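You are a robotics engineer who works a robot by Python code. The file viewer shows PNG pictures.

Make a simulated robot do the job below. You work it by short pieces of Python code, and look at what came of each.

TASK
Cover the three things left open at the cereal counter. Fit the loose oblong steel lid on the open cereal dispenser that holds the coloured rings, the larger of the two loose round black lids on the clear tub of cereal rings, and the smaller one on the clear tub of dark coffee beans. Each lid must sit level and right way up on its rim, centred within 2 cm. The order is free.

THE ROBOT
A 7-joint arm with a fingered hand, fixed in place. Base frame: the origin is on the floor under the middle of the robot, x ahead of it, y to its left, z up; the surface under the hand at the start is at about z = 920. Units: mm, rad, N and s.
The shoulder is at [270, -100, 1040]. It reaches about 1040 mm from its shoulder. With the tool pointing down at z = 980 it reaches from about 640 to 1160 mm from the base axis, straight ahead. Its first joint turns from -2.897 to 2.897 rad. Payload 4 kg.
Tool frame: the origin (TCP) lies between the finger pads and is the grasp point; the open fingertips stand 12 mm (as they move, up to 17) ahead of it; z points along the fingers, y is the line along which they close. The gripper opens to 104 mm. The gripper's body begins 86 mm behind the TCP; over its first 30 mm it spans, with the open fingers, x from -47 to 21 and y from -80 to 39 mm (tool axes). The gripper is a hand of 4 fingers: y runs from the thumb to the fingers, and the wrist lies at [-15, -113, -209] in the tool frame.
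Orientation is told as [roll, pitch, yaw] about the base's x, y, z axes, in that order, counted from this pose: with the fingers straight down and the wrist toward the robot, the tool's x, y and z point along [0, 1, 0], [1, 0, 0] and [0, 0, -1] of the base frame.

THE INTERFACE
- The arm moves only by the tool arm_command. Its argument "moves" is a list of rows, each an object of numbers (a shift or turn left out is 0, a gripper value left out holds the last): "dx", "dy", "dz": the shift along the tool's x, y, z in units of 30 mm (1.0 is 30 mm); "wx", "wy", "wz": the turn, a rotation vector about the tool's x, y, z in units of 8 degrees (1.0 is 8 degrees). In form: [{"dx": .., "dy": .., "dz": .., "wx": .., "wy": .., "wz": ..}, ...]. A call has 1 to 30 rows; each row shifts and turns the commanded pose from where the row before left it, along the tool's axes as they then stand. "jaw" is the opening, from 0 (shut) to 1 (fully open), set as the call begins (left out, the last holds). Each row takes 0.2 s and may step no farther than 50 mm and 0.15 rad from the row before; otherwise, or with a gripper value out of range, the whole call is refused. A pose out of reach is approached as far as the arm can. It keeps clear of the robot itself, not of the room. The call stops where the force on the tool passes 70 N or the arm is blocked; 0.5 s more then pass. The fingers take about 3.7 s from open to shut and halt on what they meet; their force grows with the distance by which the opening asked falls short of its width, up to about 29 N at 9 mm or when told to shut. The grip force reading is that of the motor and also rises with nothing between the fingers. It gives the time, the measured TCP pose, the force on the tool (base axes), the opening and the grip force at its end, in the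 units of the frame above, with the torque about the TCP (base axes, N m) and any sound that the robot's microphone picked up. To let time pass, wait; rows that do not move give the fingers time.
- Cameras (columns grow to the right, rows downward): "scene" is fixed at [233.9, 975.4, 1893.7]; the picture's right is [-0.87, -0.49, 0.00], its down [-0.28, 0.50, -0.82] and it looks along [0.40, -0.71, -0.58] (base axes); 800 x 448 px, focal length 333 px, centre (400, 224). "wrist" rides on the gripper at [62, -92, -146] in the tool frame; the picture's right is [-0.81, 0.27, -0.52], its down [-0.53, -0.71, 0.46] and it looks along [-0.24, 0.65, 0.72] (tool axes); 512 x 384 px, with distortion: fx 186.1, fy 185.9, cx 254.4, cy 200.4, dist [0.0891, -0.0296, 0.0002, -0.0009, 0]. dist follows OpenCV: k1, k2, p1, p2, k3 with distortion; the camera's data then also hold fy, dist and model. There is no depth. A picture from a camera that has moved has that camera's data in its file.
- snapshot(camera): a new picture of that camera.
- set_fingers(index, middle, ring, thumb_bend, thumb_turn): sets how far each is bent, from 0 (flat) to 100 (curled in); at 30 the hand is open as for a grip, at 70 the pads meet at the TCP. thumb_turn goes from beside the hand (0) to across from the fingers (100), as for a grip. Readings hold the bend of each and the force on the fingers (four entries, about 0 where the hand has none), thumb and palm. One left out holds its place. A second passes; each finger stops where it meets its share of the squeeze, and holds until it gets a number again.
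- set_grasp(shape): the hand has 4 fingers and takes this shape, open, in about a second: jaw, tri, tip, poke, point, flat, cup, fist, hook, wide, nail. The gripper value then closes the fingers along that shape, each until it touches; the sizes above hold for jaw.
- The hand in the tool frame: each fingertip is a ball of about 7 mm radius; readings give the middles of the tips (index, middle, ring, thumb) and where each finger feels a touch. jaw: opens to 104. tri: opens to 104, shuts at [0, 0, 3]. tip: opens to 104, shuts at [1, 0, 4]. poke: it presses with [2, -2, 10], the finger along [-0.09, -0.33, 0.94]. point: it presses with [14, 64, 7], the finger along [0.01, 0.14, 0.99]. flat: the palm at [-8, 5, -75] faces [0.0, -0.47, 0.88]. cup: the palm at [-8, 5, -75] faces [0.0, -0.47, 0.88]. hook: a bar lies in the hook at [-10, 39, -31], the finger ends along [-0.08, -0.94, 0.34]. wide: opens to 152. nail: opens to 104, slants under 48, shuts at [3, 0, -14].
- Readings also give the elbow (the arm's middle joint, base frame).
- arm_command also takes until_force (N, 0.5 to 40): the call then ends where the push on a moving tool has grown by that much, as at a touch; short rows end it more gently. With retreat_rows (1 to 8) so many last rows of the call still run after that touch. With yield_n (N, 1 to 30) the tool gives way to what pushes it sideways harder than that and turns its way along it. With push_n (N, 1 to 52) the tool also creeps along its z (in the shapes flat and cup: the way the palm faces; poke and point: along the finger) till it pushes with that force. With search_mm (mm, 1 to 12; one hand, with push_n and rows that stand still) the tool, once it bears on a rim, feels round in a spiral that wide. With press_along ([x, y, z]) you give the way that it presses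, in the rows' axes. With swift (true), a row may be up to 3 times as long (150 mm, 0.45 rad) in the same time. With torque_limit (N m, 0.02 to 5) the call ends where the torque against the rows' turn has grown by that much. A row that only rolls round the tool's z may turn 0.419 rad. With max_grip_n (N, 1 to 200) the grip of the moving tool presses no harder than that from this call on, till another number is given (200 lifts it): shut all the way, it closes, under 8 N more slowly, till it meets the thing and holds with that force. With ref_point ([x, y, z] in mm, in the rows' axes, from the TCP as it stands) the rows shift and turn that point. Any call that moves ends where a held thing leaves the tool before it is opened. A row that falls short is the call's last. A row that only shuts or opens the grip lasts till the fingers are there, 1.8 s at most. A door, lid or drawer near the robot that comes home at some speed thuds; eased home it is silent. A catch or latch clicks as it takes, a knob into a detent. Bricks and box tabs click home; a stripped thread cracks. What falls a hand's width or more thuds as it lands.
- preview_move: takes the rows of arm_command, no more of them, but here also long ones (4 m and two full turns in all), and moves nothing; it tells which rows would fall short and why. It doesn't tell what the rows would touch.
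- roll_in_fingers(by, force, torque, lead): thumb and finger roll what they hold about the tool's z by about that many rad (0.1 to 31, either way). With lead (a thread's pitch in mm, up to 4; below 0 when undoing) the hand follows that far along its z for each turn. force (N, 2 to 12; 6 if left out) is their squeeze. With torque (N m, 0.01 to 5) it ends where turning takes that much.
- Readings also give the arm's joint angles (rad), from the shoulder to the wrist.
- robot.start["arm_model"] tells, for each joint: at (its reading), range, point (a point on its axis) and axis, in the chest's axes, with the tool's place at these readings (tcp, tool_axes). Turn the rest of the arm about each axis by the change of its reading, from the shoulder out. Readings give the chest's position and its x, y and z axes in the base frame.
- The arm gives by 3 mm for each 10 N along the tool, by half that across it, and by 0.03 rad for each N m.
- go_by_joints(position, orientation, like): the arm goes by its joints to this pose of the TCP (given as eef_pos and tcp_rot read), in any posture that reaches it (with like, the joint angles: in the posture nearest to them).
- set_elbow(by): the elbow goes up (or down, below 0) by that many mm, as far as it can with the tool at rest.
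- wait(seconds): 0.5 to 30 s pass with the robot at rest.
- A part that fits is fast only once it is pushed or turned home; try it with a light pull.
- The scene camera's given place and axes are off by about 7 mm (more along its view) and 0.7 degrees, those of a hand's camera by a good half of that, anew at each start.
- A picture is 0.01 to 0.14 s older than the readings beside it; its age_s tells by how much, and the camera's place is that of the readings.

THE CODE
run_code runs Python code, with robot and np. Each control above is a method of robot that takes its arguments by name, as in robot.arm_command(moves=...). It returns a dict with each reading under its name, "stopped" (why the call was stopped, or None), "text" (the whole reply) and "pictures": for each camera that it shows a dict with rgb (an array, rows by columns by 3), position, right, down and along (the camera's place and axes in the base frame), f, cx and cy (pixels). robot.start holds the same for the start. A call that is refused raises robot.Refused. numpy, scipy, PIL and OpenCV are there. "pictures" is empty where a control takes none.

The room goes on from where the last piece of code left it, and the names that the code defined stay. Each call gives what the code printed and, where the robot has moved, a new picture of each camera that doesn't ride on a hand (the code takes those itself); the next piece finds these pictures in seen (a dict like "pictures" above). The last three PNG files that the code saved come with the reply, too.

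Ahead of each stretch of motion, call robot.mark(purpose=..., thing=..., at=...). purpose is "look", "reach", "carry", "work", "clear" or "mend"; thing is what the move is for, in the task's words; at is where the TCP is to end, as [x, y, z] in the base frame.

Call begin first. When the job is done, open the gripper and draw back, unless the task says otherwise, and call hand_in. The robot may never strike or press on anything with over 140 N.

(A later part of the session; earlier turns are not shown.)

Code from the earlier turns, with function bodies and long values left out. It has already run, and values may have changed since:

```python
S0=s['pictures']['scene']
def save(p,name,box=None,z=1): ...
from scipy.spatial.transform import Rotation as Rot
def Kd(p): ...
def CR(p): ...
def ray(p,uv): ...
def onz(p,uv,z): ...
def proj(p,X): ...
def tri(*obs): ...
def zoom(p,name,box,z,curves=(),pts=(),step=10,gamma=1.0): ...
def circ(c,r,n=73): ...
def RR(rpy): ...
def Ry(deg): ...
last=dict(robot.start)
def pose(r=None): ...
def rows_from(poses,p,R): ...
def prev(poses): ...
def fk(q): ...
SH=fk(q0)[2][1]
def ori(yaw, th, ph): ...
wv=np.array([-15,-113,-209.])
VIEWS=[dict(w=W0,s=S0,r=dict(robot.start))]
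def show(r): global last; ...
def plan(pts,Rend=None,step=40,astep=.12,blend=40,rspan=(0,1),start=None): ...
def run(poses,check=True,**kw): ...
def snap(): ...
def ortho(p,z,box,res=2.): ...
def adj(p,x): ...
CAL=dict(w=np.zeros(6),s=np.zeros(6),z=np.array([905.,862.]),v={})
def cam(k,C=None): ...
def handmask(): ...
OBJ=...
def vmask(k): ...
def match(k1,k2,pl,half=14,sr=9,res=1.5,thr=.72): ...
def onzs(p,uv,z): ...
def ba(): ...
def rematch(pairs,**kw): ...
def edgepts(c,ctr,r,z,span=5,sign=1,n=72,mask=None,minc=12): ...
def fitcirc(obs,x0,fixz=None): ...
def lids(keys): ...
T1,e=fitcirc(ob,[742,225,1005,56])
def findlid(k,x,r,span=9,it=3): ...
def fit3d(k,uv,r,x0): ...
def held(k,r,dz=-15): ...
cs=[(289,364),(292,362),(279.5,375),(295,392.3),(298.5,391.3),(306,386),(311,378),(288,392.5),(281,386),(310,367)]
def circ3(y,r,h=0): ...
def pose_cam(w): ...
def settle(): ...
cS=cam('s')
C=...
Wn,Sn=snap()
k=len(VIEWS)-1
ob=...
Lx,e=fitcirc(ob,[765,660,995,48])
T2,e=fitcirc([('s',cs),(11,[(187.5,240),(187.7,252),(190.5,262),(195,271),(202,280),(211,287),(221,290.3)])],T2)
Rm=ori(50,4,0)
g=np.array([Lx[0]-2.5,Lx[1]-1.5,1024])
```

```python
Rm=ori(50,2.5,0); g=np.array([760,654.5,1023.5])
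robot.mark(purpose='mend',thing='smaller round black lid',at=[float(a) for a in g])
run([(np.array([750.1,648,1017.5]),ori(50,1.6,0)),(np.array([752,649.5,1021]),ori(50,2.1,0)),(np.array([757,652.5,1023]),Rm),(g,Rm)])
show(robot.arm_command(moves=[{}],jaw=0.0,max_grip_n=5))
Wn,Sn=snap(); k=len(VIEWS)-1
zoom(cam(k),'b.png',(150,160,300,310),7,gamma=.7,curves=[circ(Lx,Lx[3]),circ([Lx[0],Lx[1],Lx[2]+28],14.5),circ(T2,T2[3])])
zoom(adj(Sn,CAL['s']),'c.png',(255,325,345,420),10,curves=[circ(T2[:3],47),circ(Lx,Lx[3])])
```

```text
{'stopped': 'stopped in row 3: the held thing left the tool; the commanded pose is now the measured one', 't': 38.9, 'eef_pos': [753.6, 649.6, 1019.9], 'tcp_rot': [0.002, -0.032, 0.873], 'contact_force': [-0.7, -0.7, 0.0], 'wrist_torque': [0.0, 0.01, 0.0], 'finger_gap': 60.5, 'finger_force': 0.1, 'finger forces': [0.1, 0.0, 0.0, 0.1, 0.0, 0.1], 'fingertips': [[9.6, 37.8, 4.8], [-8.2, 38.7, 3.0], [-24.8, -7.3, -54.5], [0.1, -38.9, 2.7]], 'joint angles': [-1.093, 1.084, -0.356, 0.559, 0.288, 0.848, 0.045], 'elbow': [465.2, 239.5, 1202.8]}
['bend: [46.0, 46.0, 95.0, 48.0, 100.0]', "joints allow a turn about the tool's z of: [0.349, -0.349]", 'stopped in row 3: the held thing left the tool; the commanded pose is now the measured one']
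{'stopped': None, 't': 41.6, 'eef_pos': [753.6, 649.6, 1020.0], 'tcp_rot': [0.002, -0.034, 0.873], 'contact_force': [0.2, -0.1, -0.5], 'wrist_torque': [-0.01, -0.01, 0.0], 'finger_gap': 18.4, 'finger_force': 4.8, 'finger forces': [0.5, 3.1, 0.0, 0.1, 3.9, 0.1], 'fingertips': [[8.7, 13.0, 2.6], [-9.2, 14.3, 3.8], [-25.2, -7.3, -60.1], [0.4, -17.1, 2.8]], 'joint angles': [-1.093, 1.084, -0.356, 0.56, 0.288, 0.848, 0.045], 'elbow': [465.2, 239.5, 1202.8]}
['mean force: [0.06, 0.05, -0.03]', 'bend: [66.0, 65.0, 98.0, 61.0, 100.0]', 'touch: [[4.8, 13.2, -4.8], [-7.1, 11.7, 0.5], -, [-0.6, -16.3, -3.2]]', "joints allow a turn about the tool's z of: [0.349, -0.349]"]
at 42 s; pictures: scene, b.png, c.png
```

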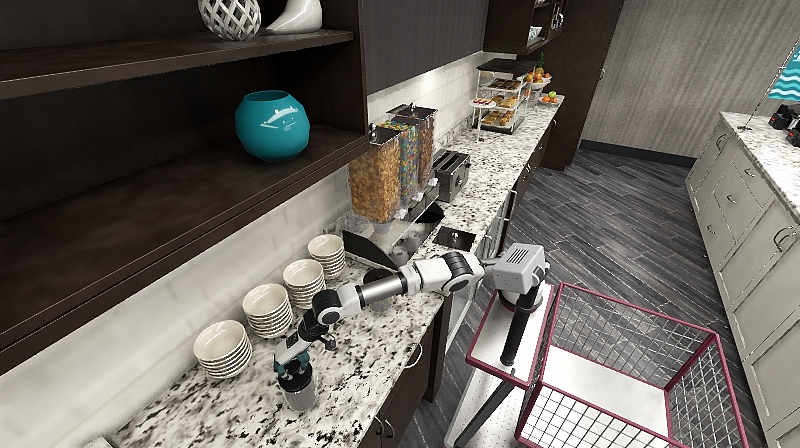

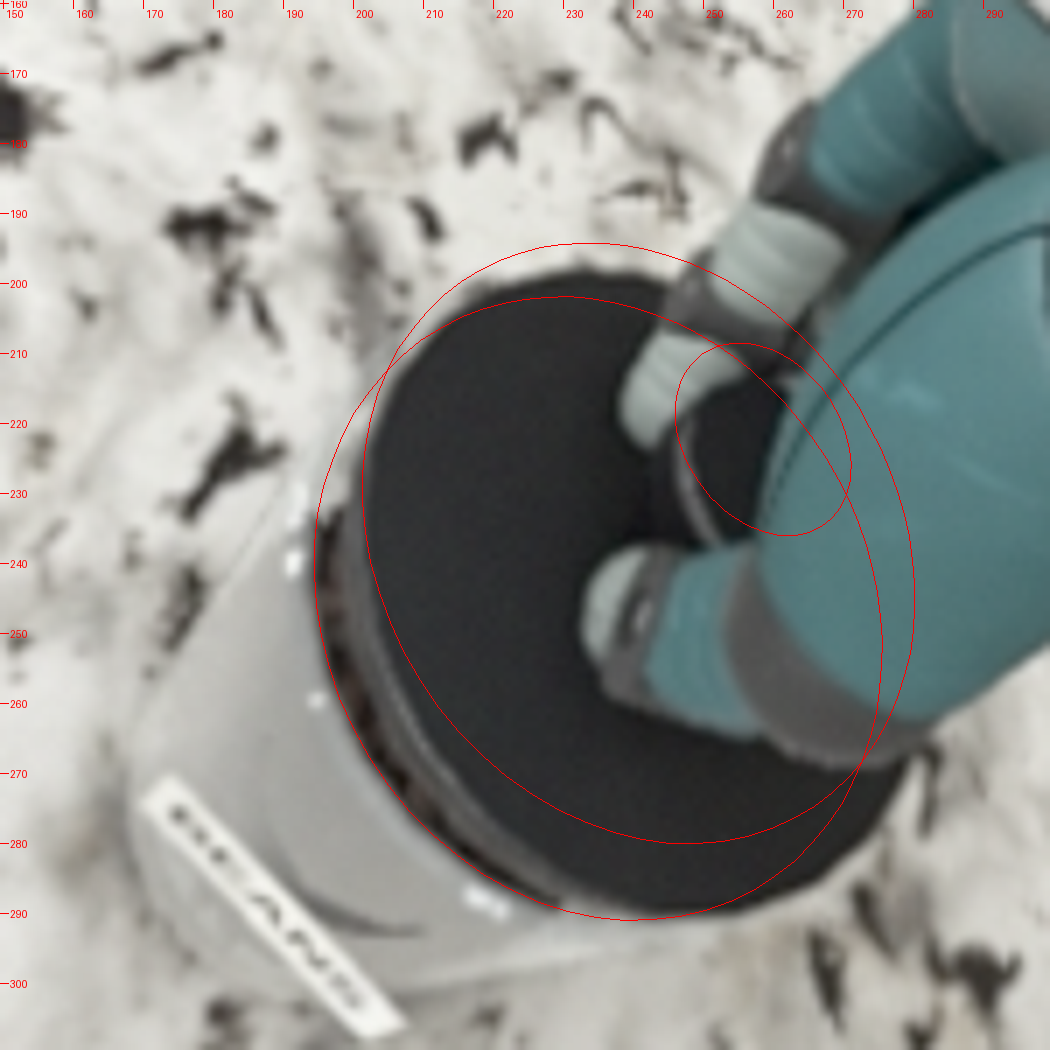

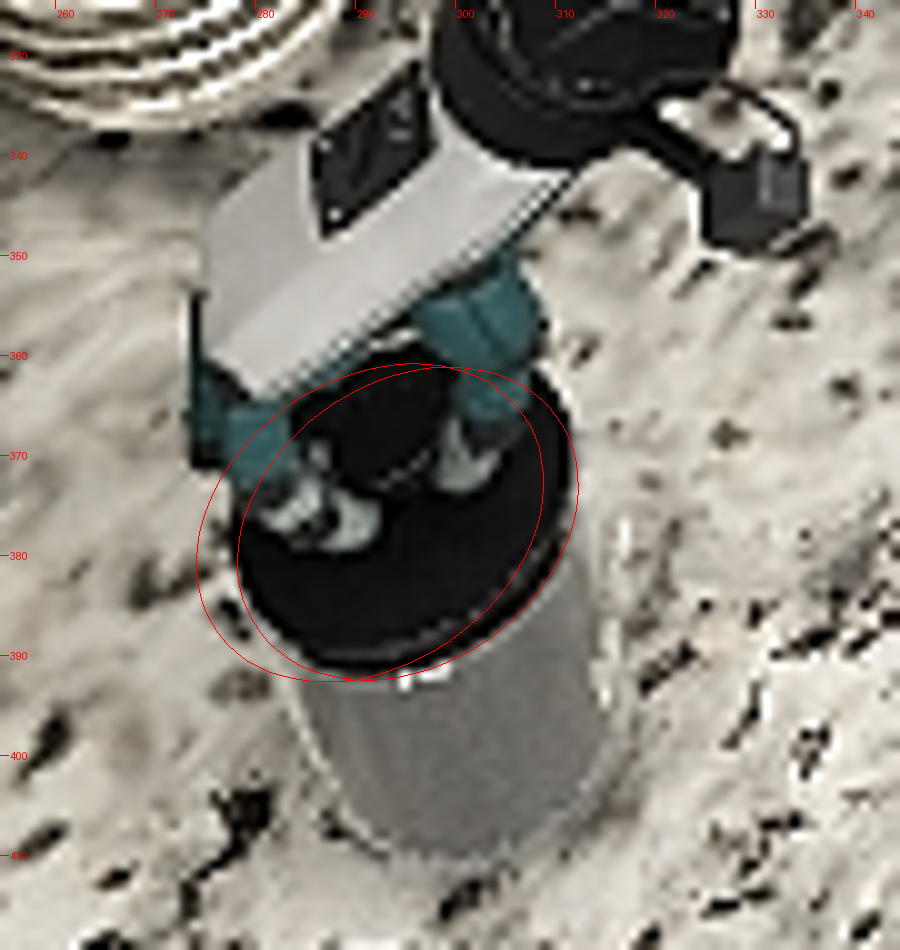

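```python
SREF=Sn
ob=[(k,[(245,199.5),(234,198),(222,200.5),(209,208),(202,218),(198.5,235),(200,249),(205,264),(214,278),(228,287.5),(245,290.3),(260,287.5),(271,280),(278,270)]),('s',[(277.7,380),(281,387.5),(290,391),(300,388),(307.5,381.5),(311.7,370),(309,363),(294,359.5)])]
L2,e=fitcirc(ob,[755,650,1000,48]);print('lid',L2,e,'offset',L2[:2]-T2[:2]); print(fit3d(k,ob[0][1],47.5,L2))
SREF=S0
if np.linalg.norm(L2[:2]-T2[:2])<4:
    robot.mark(purpose='clear',thing='smaller round black lid',at=[753.6,649.6,1020])
    r=show(robot.arm_command(moves=[{}],jaw=0.6))
    Wn,Sn=snap(); k=len(VIEWS)-1
    zoom(cam(k),'b.png',(150,160,300,310),7,gamma=.7,curves=[circ([T2[0],T2[1],997],47.5),circ([T2[0],T2[1],1025.5],14.5)])
    zoom(adj(Sn,CAL['s']),'c.png',(255,325,345,420),10,curves=[circ([T2[0],T2[1],997],47.5)])
```

```text
lid [ 755.775  648.019 1001.422   47.783] 0.4793528403536398 offset [ 1.067 -0.565]
(array([ 755.373,  647.59 , 1001.897,   -0.028,   -0.02 ]), np.float64(0.30231202733797063))
{'stopped': None, 't': 43.0, 'eef_pos': [753.6, 649.6, 1020.1], 'tcp_rot': [0.002, -0.034, 0.873], 'contact_force': [0.6, 0.7, -0.4], 'wrist_torque': [0.0, 0.0, -0.05], 'finger_gap': 61.9, 'finger_force': 0.1, 'finger forces': [0.1, 0.0, 0.0, 0.0, 0.0, 0.0], 'fingertips': [[7.6, 37.6, 4.7], [-9.1, 39.1, 4.5], [-25.1, -6.6, -55.3], [0.4, -39.0, 3.4]], 'joint angles': [-1.093, 1.084, -0.356, 0.56, 0.288, 0.848, 0.045], 'elbow': [465.2, 239.5, 1202.8]}
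['mean force: [-0.09, 0.0, -0.23]', 'bend: [46.0, 46.0, 95.0, 47.0, 99.0]', "joints allow a turn about the tool's z of: [0.349, -0.349]"]
at 43 s; pictures: scene, b.png, c.png
```

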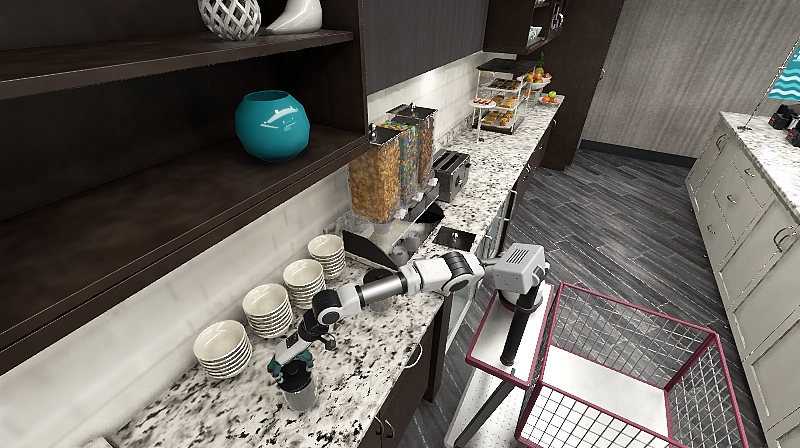

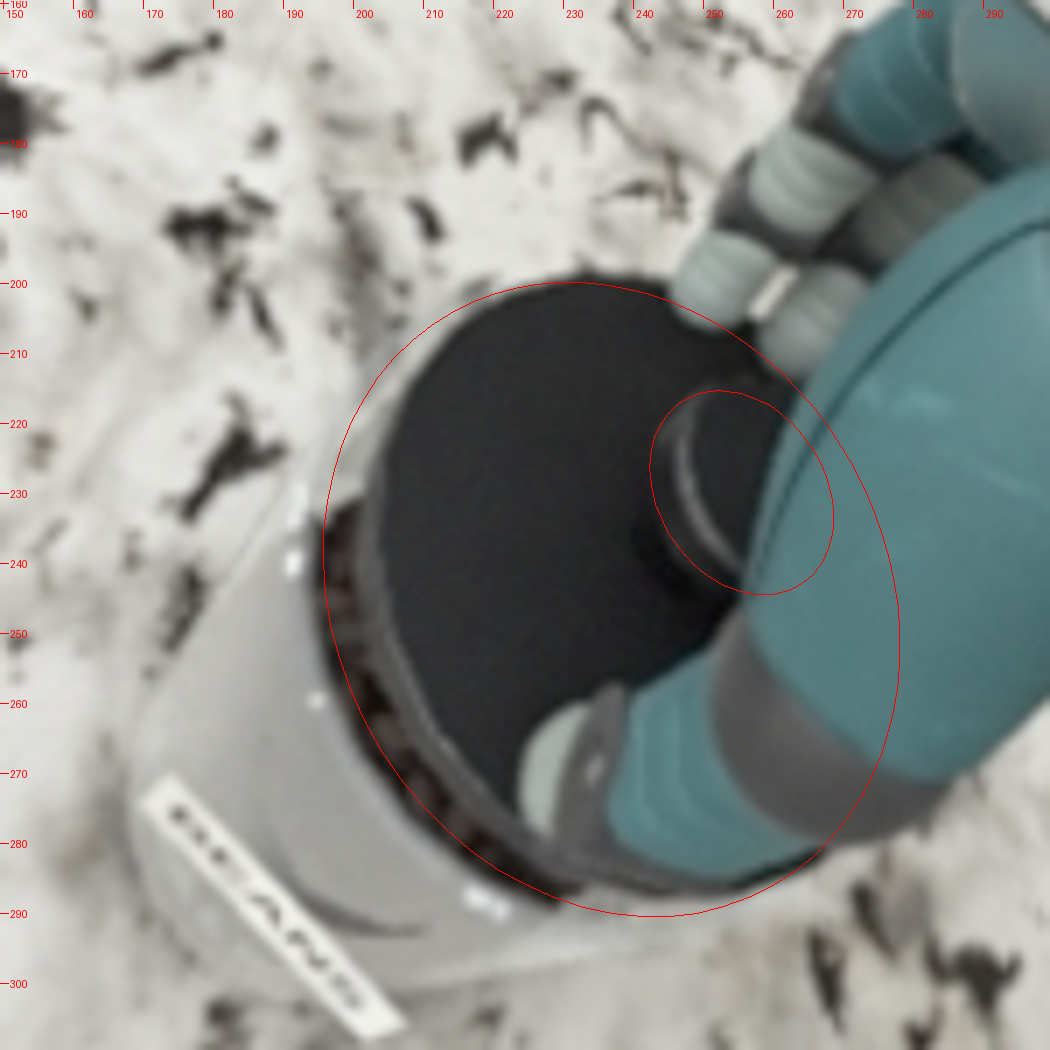

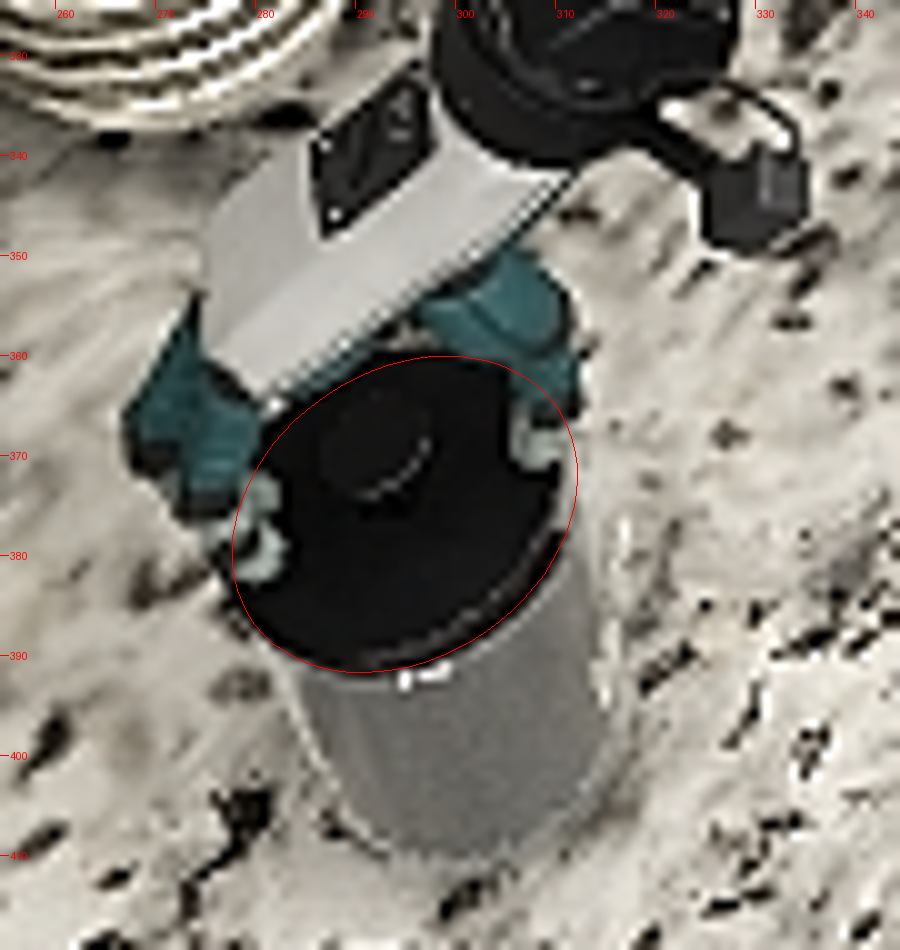

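```python
pick=np.array([627,-277,947.]);place=np.array([912,-187,1492.])
for th in (10,15,20,25,30):
  for ph in (-40,-30,-20,-10,0,10):
    best=max(((min(np.linalg.norm(pick+ori(y+5.5,th,ph)@wv-SH)-312,800-np.linalg.norm(place+[0,0,18]+ori(y,th,ph)@wv-SH)),y) for y in range(-120,121,2)))
    print((th,ph),(round(best[0]),best[1]),end='  ')
  print()
for yw,th,ph in ((16,20,0),(18,22,0),(20,25,0),(10,22,-10),(4,20,-20)):
    Rg=ori(yw+5.5,th,ph);Rq=ori(yw,th,ph)
    print(yw,th,ph,prev([([748,643,1050],ori(50,5,0)),([660,200,1120],ori(40,12,0)),(pick+[0,0,120],Rg),(pick,Rg),(pick+[0,0,150],Rg),([660,-220,1515],Rq),(place+[0,0,20],Rq),(place,Rq)]).split('\n')[0])
zoom(cam(0),'a.png',(220,340,275,384),20)
zoom(cam('s'),'b.png',(440,222,470,252),30)
```

```text
(10, -40) (23, -22)  (10, -30) (7, -20)  (10, -20) (-6, -20)  (10, -10) (-18, -18)  (10, 0) (-25, -12)  (10, 10) (-24, 4)  
(15, -40) (32, -16)  (15, -30) (17, -14)  (15, -20) (4, -12)  (15, -10) (-5, -6)  (15, 0) (-11, 4)  (15, 10) (-9, 16)  
(20, -40) (41, -12)  (20, -30) (26, -8)  (20, -20) (15, -4)  (20, -10) (8, 2)  (20, 0) (3, 12)  (20, 10) (3, 24)  
(25, -40) (48, -8)  (25, -30) (36, -4)  (25, -20) (25, 2)  (25, -10) (19, 8)  (25, 0) (15, 18)  (25, 10) (15, 28)  
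(30, -40) (58, -6)  (30, -30) (45, 0)  (30, -20) (36, 6)  (30, -10) (29, 14)  (30, 0) (27, 22)  (30, 10) (27, 32)  
16 20 0 every row is in reach
18 22 0 every row is in reach
20 25 0 every row is in reach
10 22 -10 every row is in reach
4 20 -20 every row is in reach
at 43 s; pictures: scene, a.png, b.png
```

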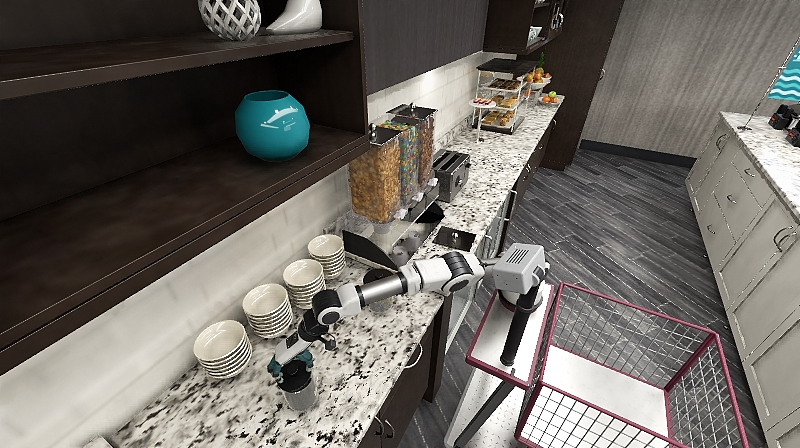

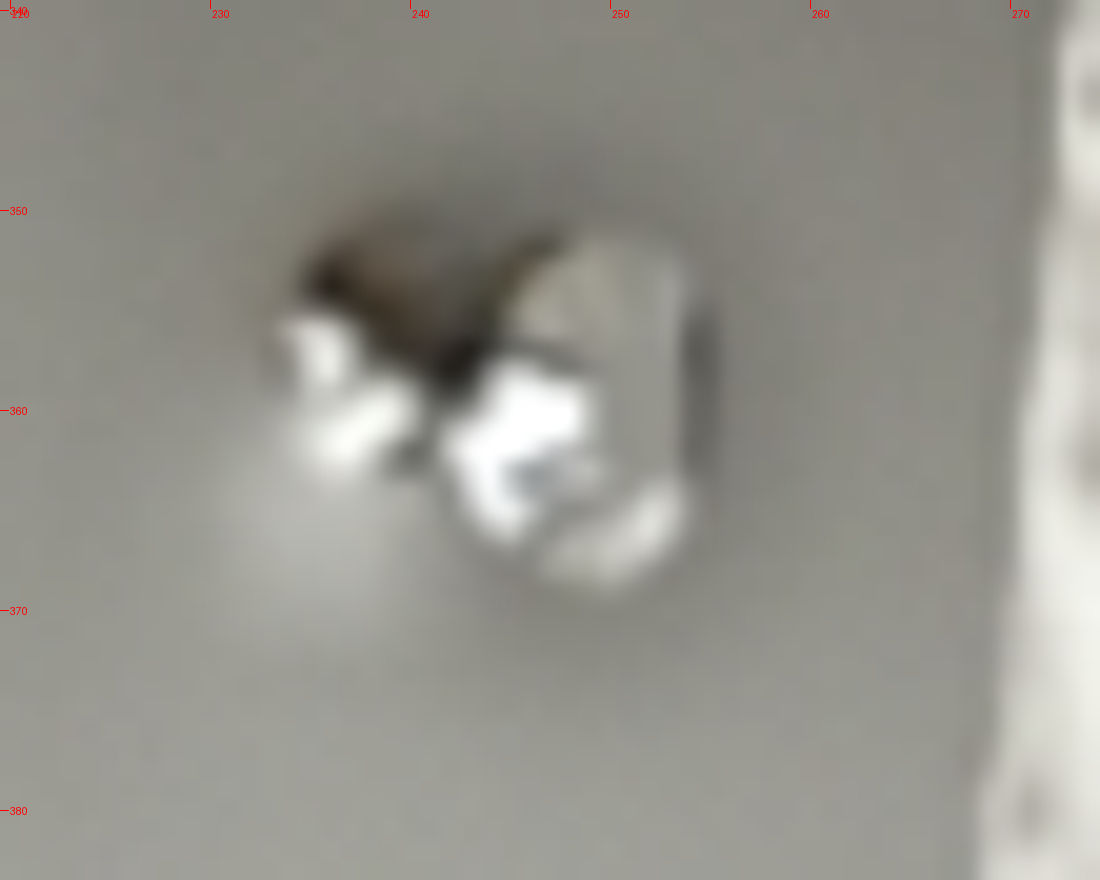

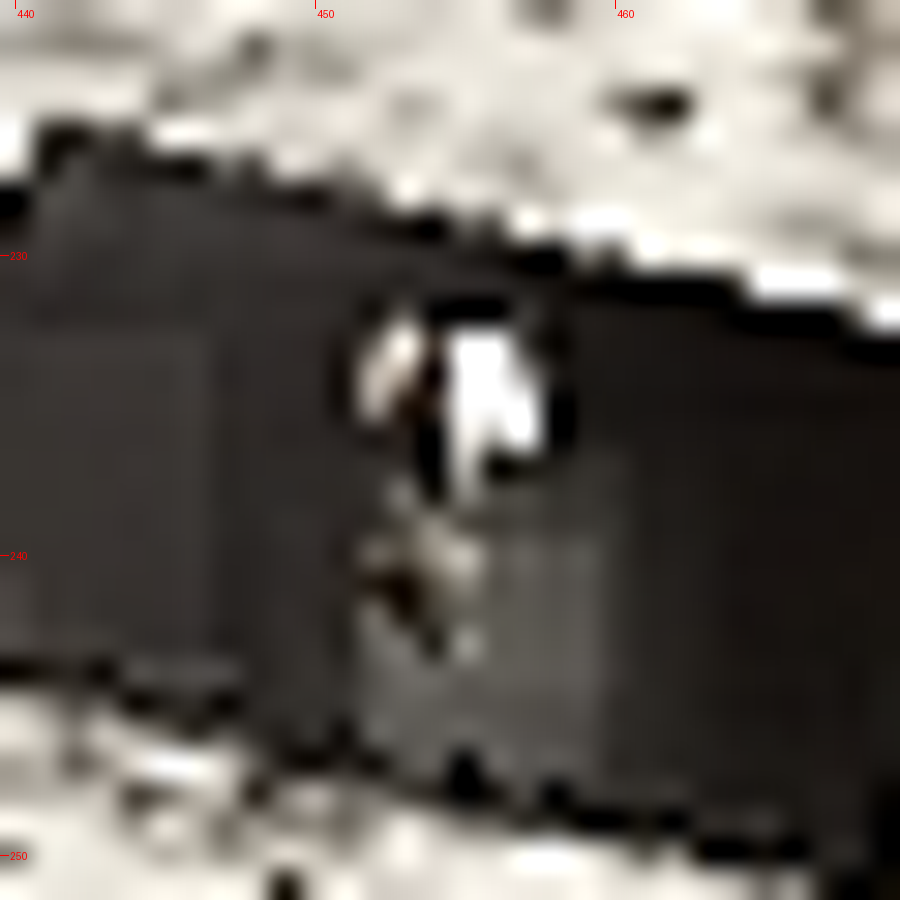

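```python
TH,PH,YW=19,-24,-6
Rg=ori(YW+5.5,TH,PH);Rq=ori(YW,TH,PH)
print(np.linalg.norm(pick+Rg@wv-SH),np.linalg.norm(place+[0,0,25]+Rq@wv-SH))
p,R=pose()
a=[(np.array([753,649,1028.]),ori(50,2.6,0)),(np.array([751.5,647,1042.]),ori(50,3.6,0)),(np.array([747,640,1060.]),ori(50,4.5,0))]
hov=pick+[0,0,52]
b=plan([[735,610,1100],[660,200,1170],[645,-150,1170],[627,-277,1090],hov],Rg,step=47,blend=70,rspan=(.15,.9),start=a[-1])[1:]
ps=a+b; print(len(ps),[int(np.linalg.norm(q+Q@wv-SH)) for q,Q in ps],max(np.linalg.norm(ps[i][0]-ps[i-1][0]) for i in range(1,len(ps))))
assert len(ps)<=30
t=prev(ps[::2]+[(hov,Rg),(pick,Rg),(pick+[0,0,150],Rg),([660,-220,1515],Rq),(place+[0,0,25],Rq),(place,Rq)]);print(t)
assert t.startswith('every')
robot.mark(purpose='reach',thing='oblong steel lid',at=[float(v) for v in hov])
r=run(ps)
Wn,Sn=snap(); k=len(VIEWS)-1
save(Wn,'a.png',None,2.5)
zoom(cam(k),'b.png',(190,190,300,300),10,pts=[pick])
zoom(adj(Sn,CAL['s']),'c.png',(255,190,505,420),5,curves=[circ([T2[0],T2[1],997],47.5),circ([T1[0],T1[1],1006],61)])
```

```text
336.458489480927 789.7062051901968
27 [790, 788, 781, 761, 729, 694, 657, 619, 583, 548, 516, 486, 459, 434, 413, 397, 384, 377, 376, 378, 379, 378, 375, 372, 362, 351, 347] 45.6310036844646
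every row is in reach
fingertips at the last pose, as now bent (base frame): [[949.0, -182.0, 1502.0], [950.0, -198.0, 1496.0], [888.0, -230.0, 1526.0], [876.0, -182.0, 1475.0]]
{'stopped': None, 't': 49.4, 'eef_pos': [625.4, -276.5, 998.9], 'tcp_rot': [0.419, -0.329, -0.005], 'contact_force': [0.0, -0.9, -0.4], 'wrist_torque': [-0.03, -0.04, 0.0], 'finger_gap': 61.8, 'finger_force': 0.0, 'finger forces': [0.0, 0.0, 0.0, 0.0, 0.1, 0.1], 'fingertips': [[7.6, 37.6, 4.7], [-9.1, 39.1, 4.5], [-25.1, -6.6, -55.3], [0.4, -39.0, 3.4]], 'joint angles': [-0.979, -0.997, -1.518, 2.464, -0.319, 0.171, -0.44], 'elbow': [103.9, -417.4, 1270.8]}
['bend: [46.0, 46.0, 95.0, 47.0, 99.0]', "joints allow a turn about the tool's z of: [1.222, -3.665]"]
at 49 s; pictures: scene, a.png, b.png, c.png
```

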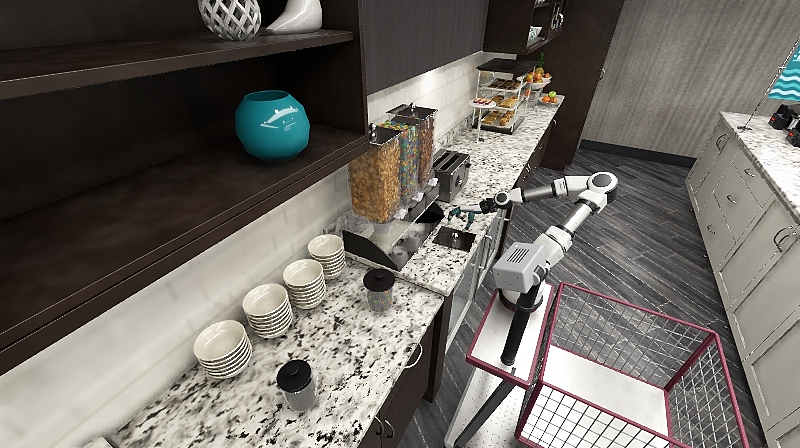

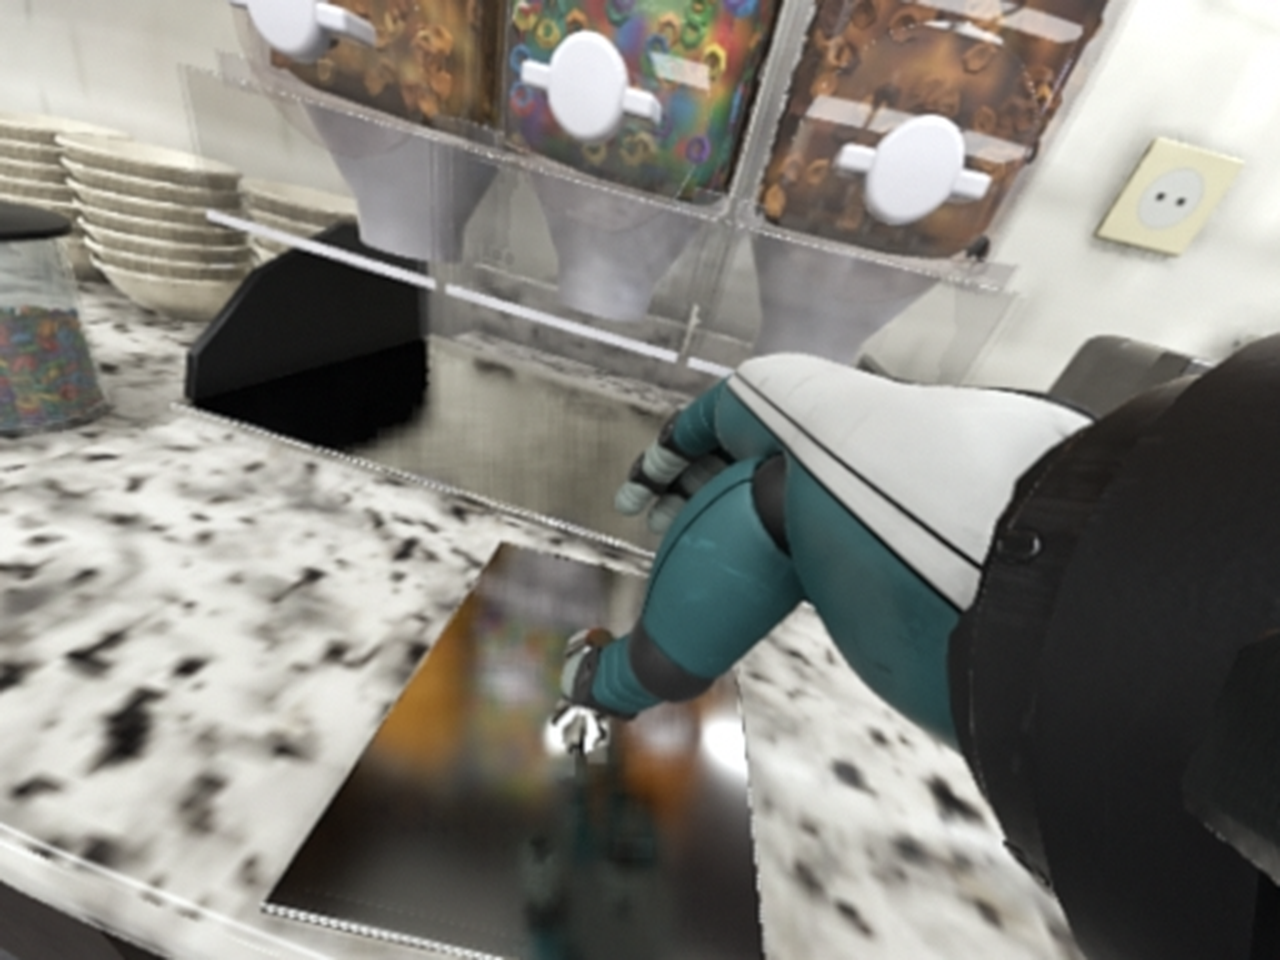

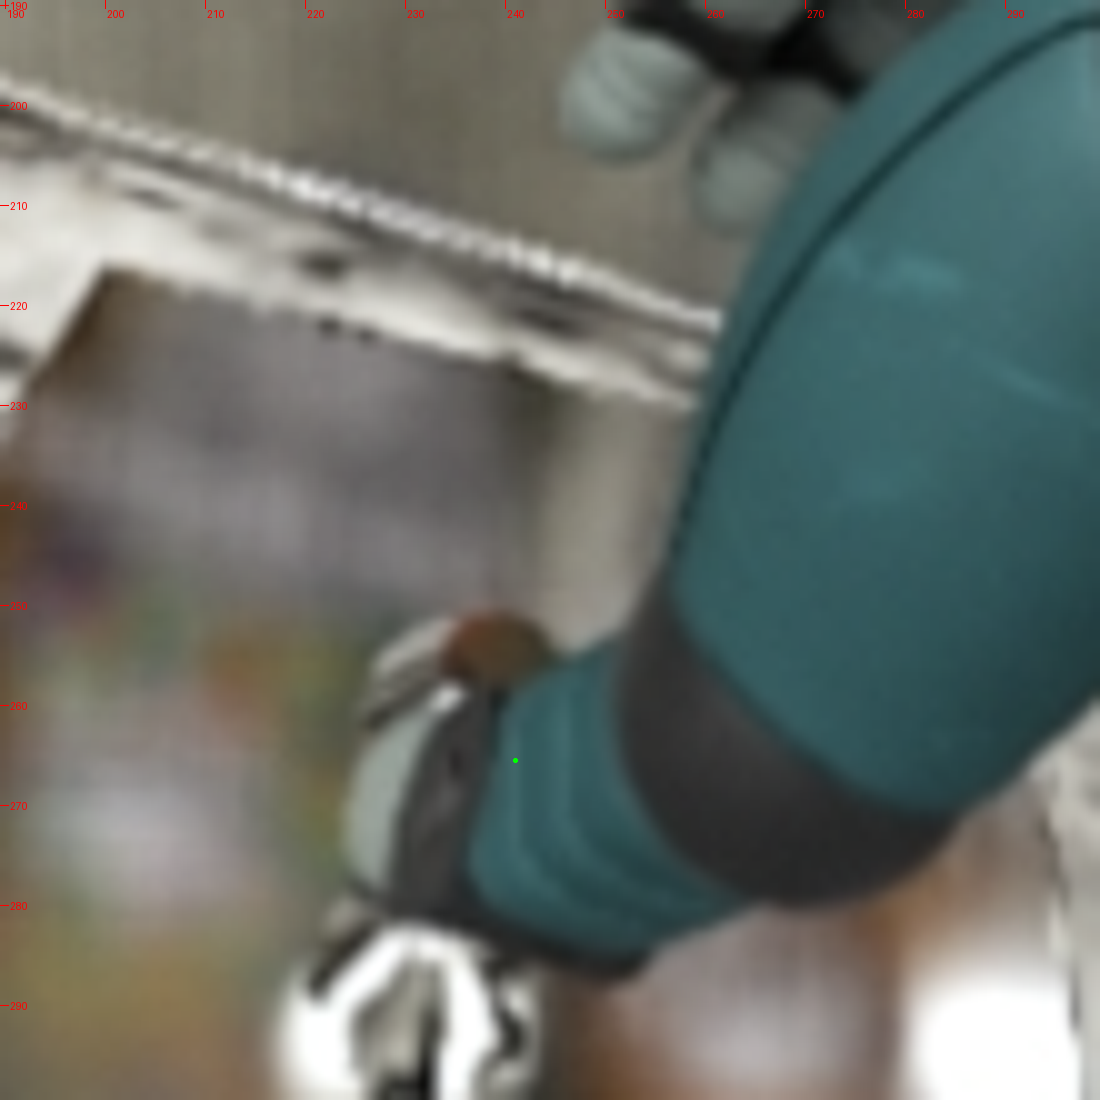

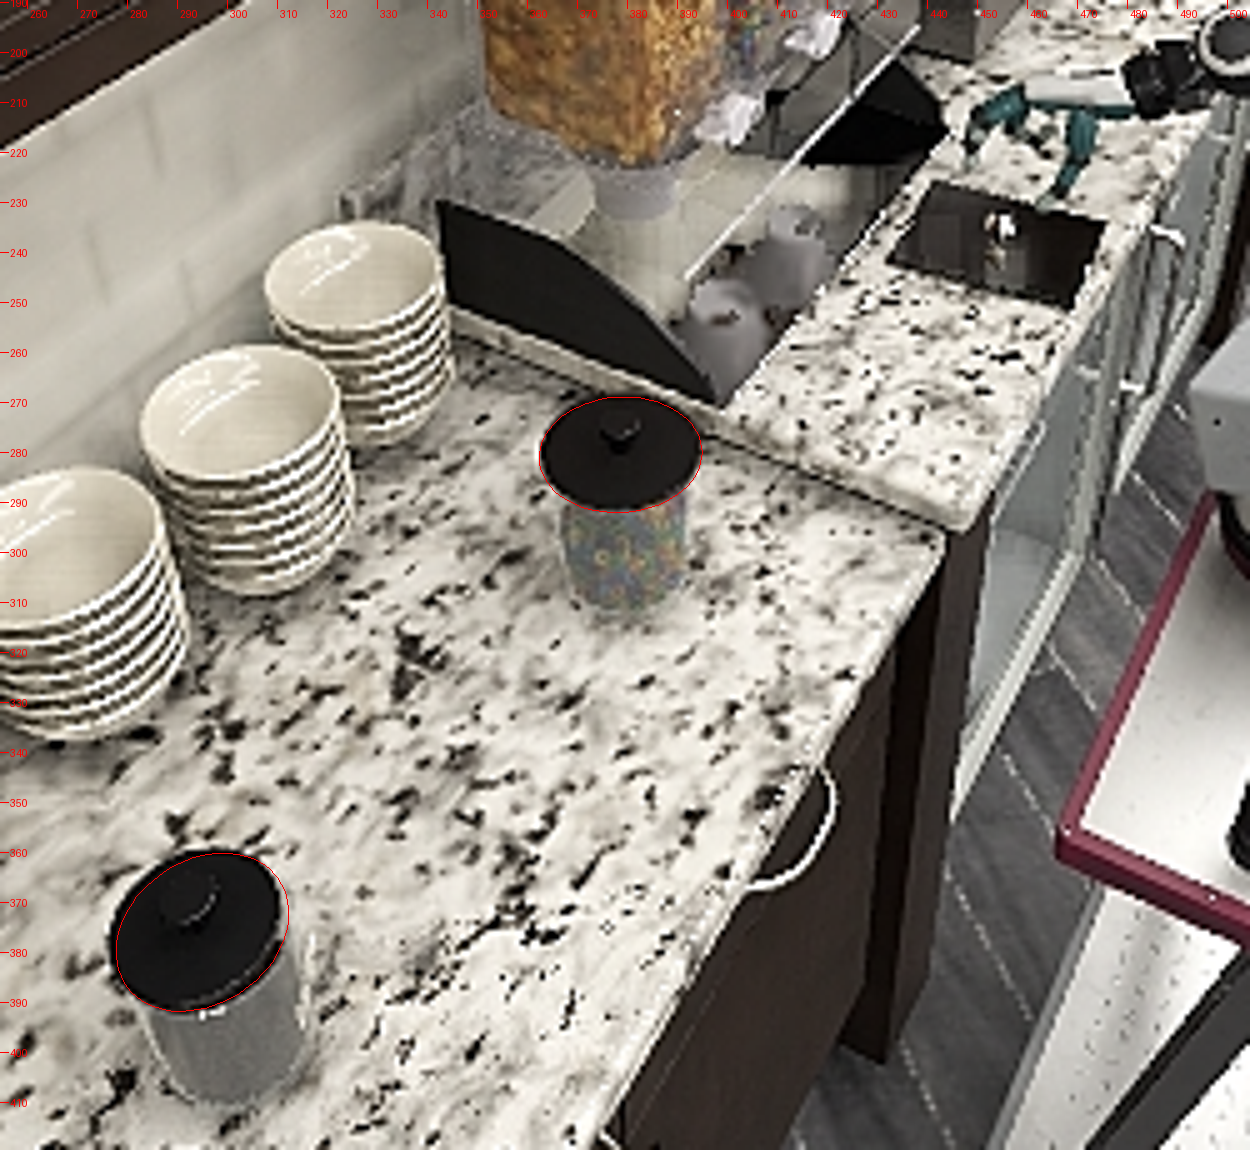

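```python
KH=k; VIEWS[KH]['w']=settle()
OBJ['steel']=[(627,-277,919),(627,-277,925),112]; OBJ['big']=[(634,-12,918),(633,-51,925),66]; OBJ['t1']=[(745,216,873),(745,216,1010),62]
rematch([(KH,0),(KH,'s'),(KH,1),(KH,3),(KH,8)],half=10,sr=5,res=1.3,thr=.8); ba()
c=cam(KH);cS=cam('s')
E=np.array([onz(c,uv,CAL['z'][0]+3) for uv in [(200,216),(106,362),(195,381),(305,382),(295,270),(258,230)]]);print(E)
print('knob',tri((cS,(454.6,234.5)),(cam(0),(248.3,360)),(c,(238,265))))
print('valves',tri((c,(114,3)),(cam(0),(215.5,206))),tri((c,(234.5,34)),(cS,(417,197))),tri((c,(366,67.5)),(cam(0),(351,289))))
zoom(c,'a.png',(90,200,330,384),5,pts=[pick])
zoom(c,'b.png',(60,0,460,150),3.5,step=20)
```

```text
settled [ 626.76  -276.464  997.171] [ 0.419 -0.328 -0.005]
(0, 1, 0) 43 med mm 0.21; (0, 1, 1) 21 med mm 0.22; (0, 's', 0) 216 med mm 0.91; (0, 's', 1) 83 med mm 0.41; (1, 's', 0) 47 med mm 0.69; (1, 's', 1) 458 med mm 0.51; (3, 1, 0) 17 med mm 0.17; (3, 1, 1) 569 med mm 0.39; (3, 0, 0) 20 med mm 0.25; (3, 0, 1) 15 med mm 0.31; (3, 's', 0) 27 med mm 0.68; (3, 's', 1) 403 med mm 0.64; (13, 's', 1) 107 med mm 0.26; (13, 1, 1) 217 med mm 1.16; (8, 1, 1) 597 med mm 0.38; (8, 's', 0) 10 med mm 1.07; (8, 's', 1) 375 med mm 0.55; (8, 0, 0) 12 med mm 0.65; (8, 0, 1) 16 med mm 0.78; (17, 0, 0) 45 med mm 0.47; (17, 's', 0) 40 med mm 0.83; (17, 's', 1) 6 med mm 1.29; (17, 1, 0) 12 med mm 0.63; (17, 3, 0) 31 med mm 0.28; (17, 8, 0) 5 med mm 1.13; 
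w [ 5.738  3.758 -0.047] [-0.539 -3.777  0.262] s [-5.65  -8.912  6.871] [ 3.826  6.971 -4.948] z [921.068 876.106] 
sd [0.789 1.149 1.48  0.001 0.001 0.001 1.571 1.703 2.098 0.001 0.001 0.001 1.685 1.691]
[[ 711.534 -189.883  924.068]
 [ 531.499 -208.999  924.068]
 [ 538.509 -273.559  924.068]
 [ 561.631 -356.455  924.068]
 [ 668.249 -346.359  924.068]
 [ 722.442 -284.056  924.068]]
knob (array([ 627.086, -274.894,  946.668]), [0.8, 0.9, 0.1])
valves (array([ 783.507,  -24.112, 1155.111]), [0.1, 0.1]) (array([ 790.047, -181.206, 1156.132]), [2.3, 2.3]) (array([ 783.887, -347.231, 1156.754]), [0.0, 0.0])
at 49 s; pictures: a.png, b.png
```

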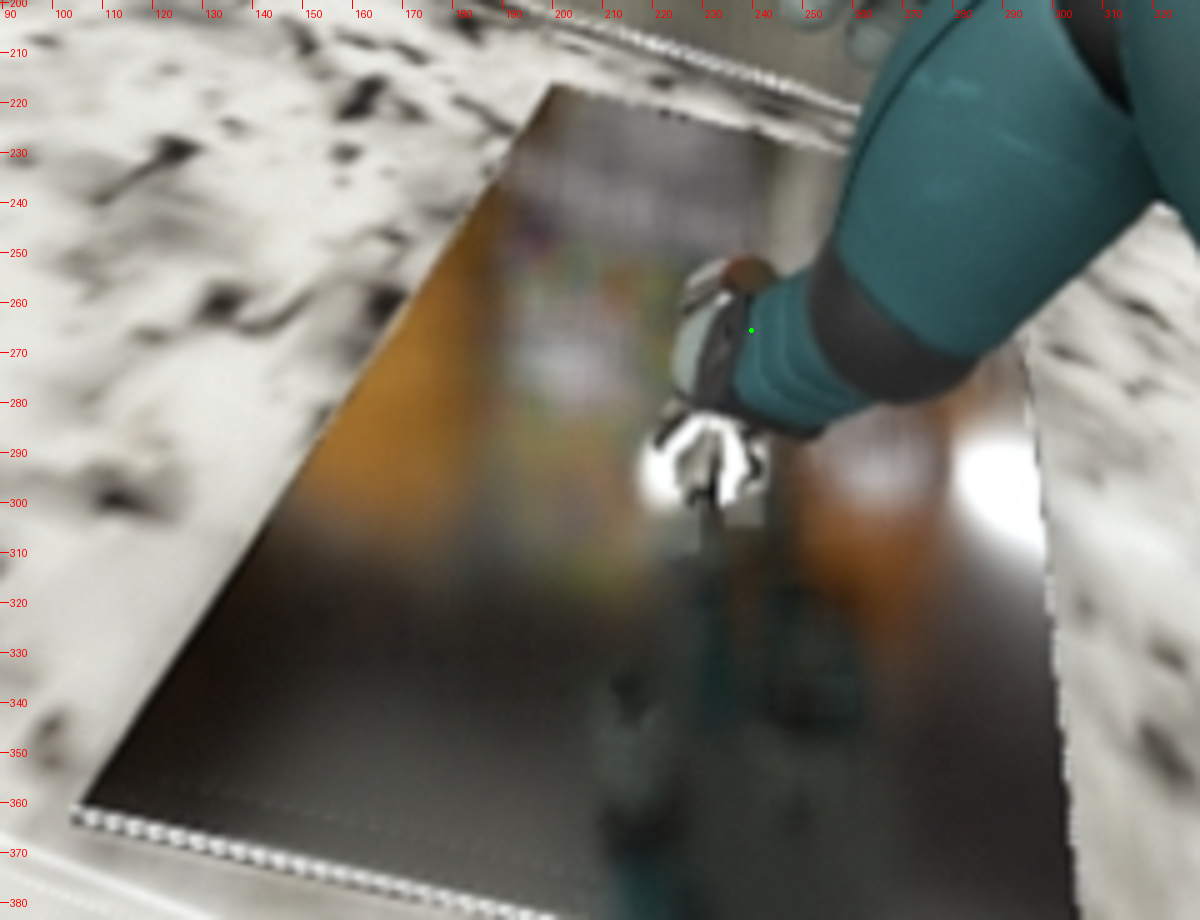

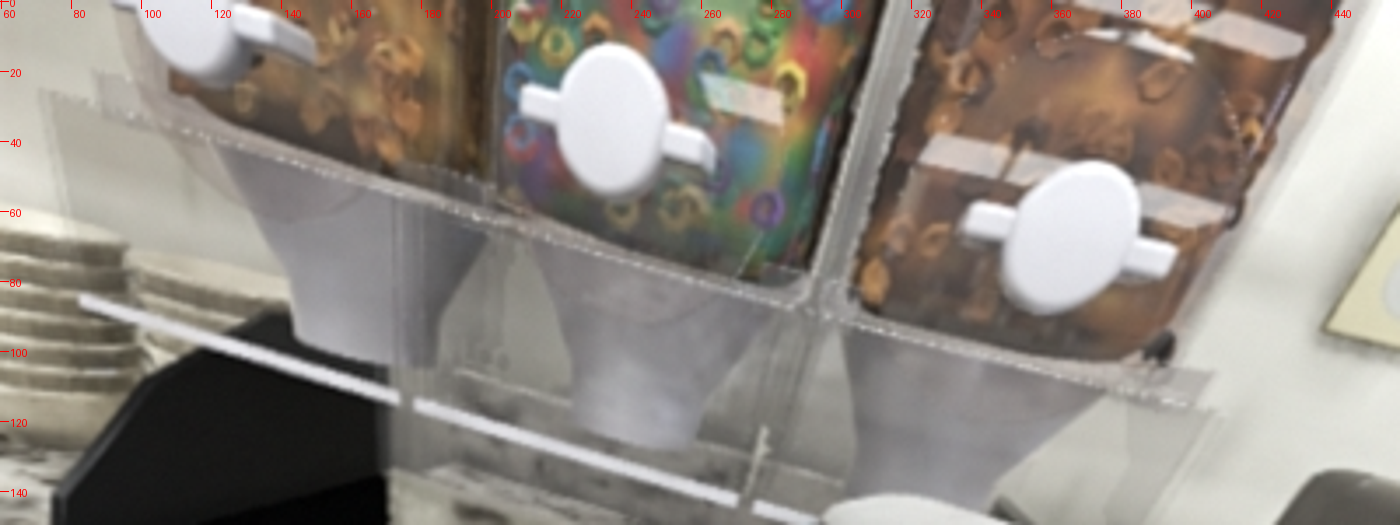

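```python
ball=np.array([628.5,-274.5,947.]); g=ball-Rg@np.array([0,1,2.]); print(g)
robot.mark(purpose='reach',thing='oblong steel lid',at=[float(v) for v in g])
last['eef_pos']=np.array([626.3,-276.6,998.3])
r=run(plan([g],Rg,step=15),until_force=5,jaw=0.46)
Wn,Sn=snap(); k=len(VIEWS)-1
def rect(c,yaw,a=181,b=150):
    Q=Rot.from_euler('z',yaw,degrees=True).as_matrix(); C=np.array([[a,b,0],[a,-b,0],[-a,-b,0],[-a,b,0],[a,b,0]])/2
    return np.vstack([np.linspace(C[i],C[i+1],15) for i in range(4)])@Q.T+c
p,R=pose(); print('ball in tool',R.T@(ball-p),pose_cam(Wn)[0])
zoom(cam(k),'a.png',(90,160,340,384),5,curves=[rect([629.4,-274,924],5.8)],pts=[ball,p+np.array(last['fingertips'])@R.T])
zoom(cam(k),'b.png',(210,190,290,280),12,pts=[ball,p+np.array(last['fingertips'])@R.T])
zoom(adj(Sn,CAL['s']),'c.png',(420,200,500,260),14,curves=[rect([629.4,-274,924],5.8)])
```

```text
[ 626.953 -275.3    948.402]
{'stopped': None, 't': 51.9, 'eef_pos': [626.3, -276.2, 948.2], 'tcp_rot': [0.426, -0.335, -0.017], 'contact_force': [-0.9, -0.6, 3.2], 'wrist_torque': [-0.04, 0.12, 0.02], 'finger_gap': 47.7, 'finger_force': 0.1, 'finger forces': [0.0, 0.0, 0.0, 0.1, 3.6, 0.1], 'fingertips': [[8.7, 31.5, 3.7], [-9.5, 32.4, 3.8], [-25.1, -6.6, -55.3], [1.2, -30.4, 2.3]], 'joint angles': [-1.051, -1.042, -1.677, 2.499, -0.382, 0.058, -0.492], 'elbow': [121.5, -437.9, 1248.6]}
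['bend: [52.0, 51.0, 95.0, 52.0, 100.0]', 'touch: [-, -, -, [-4.9, -32.9, 10.9]]', "joints allow a turn about the tool's z of: [0.175, -3.665]"]
ball in tool [0.819 1.656 2.4  ] [ 627.152 -275.838  947.076]
at 52 s; pictures: scene, a.png, b.png, c.png
```

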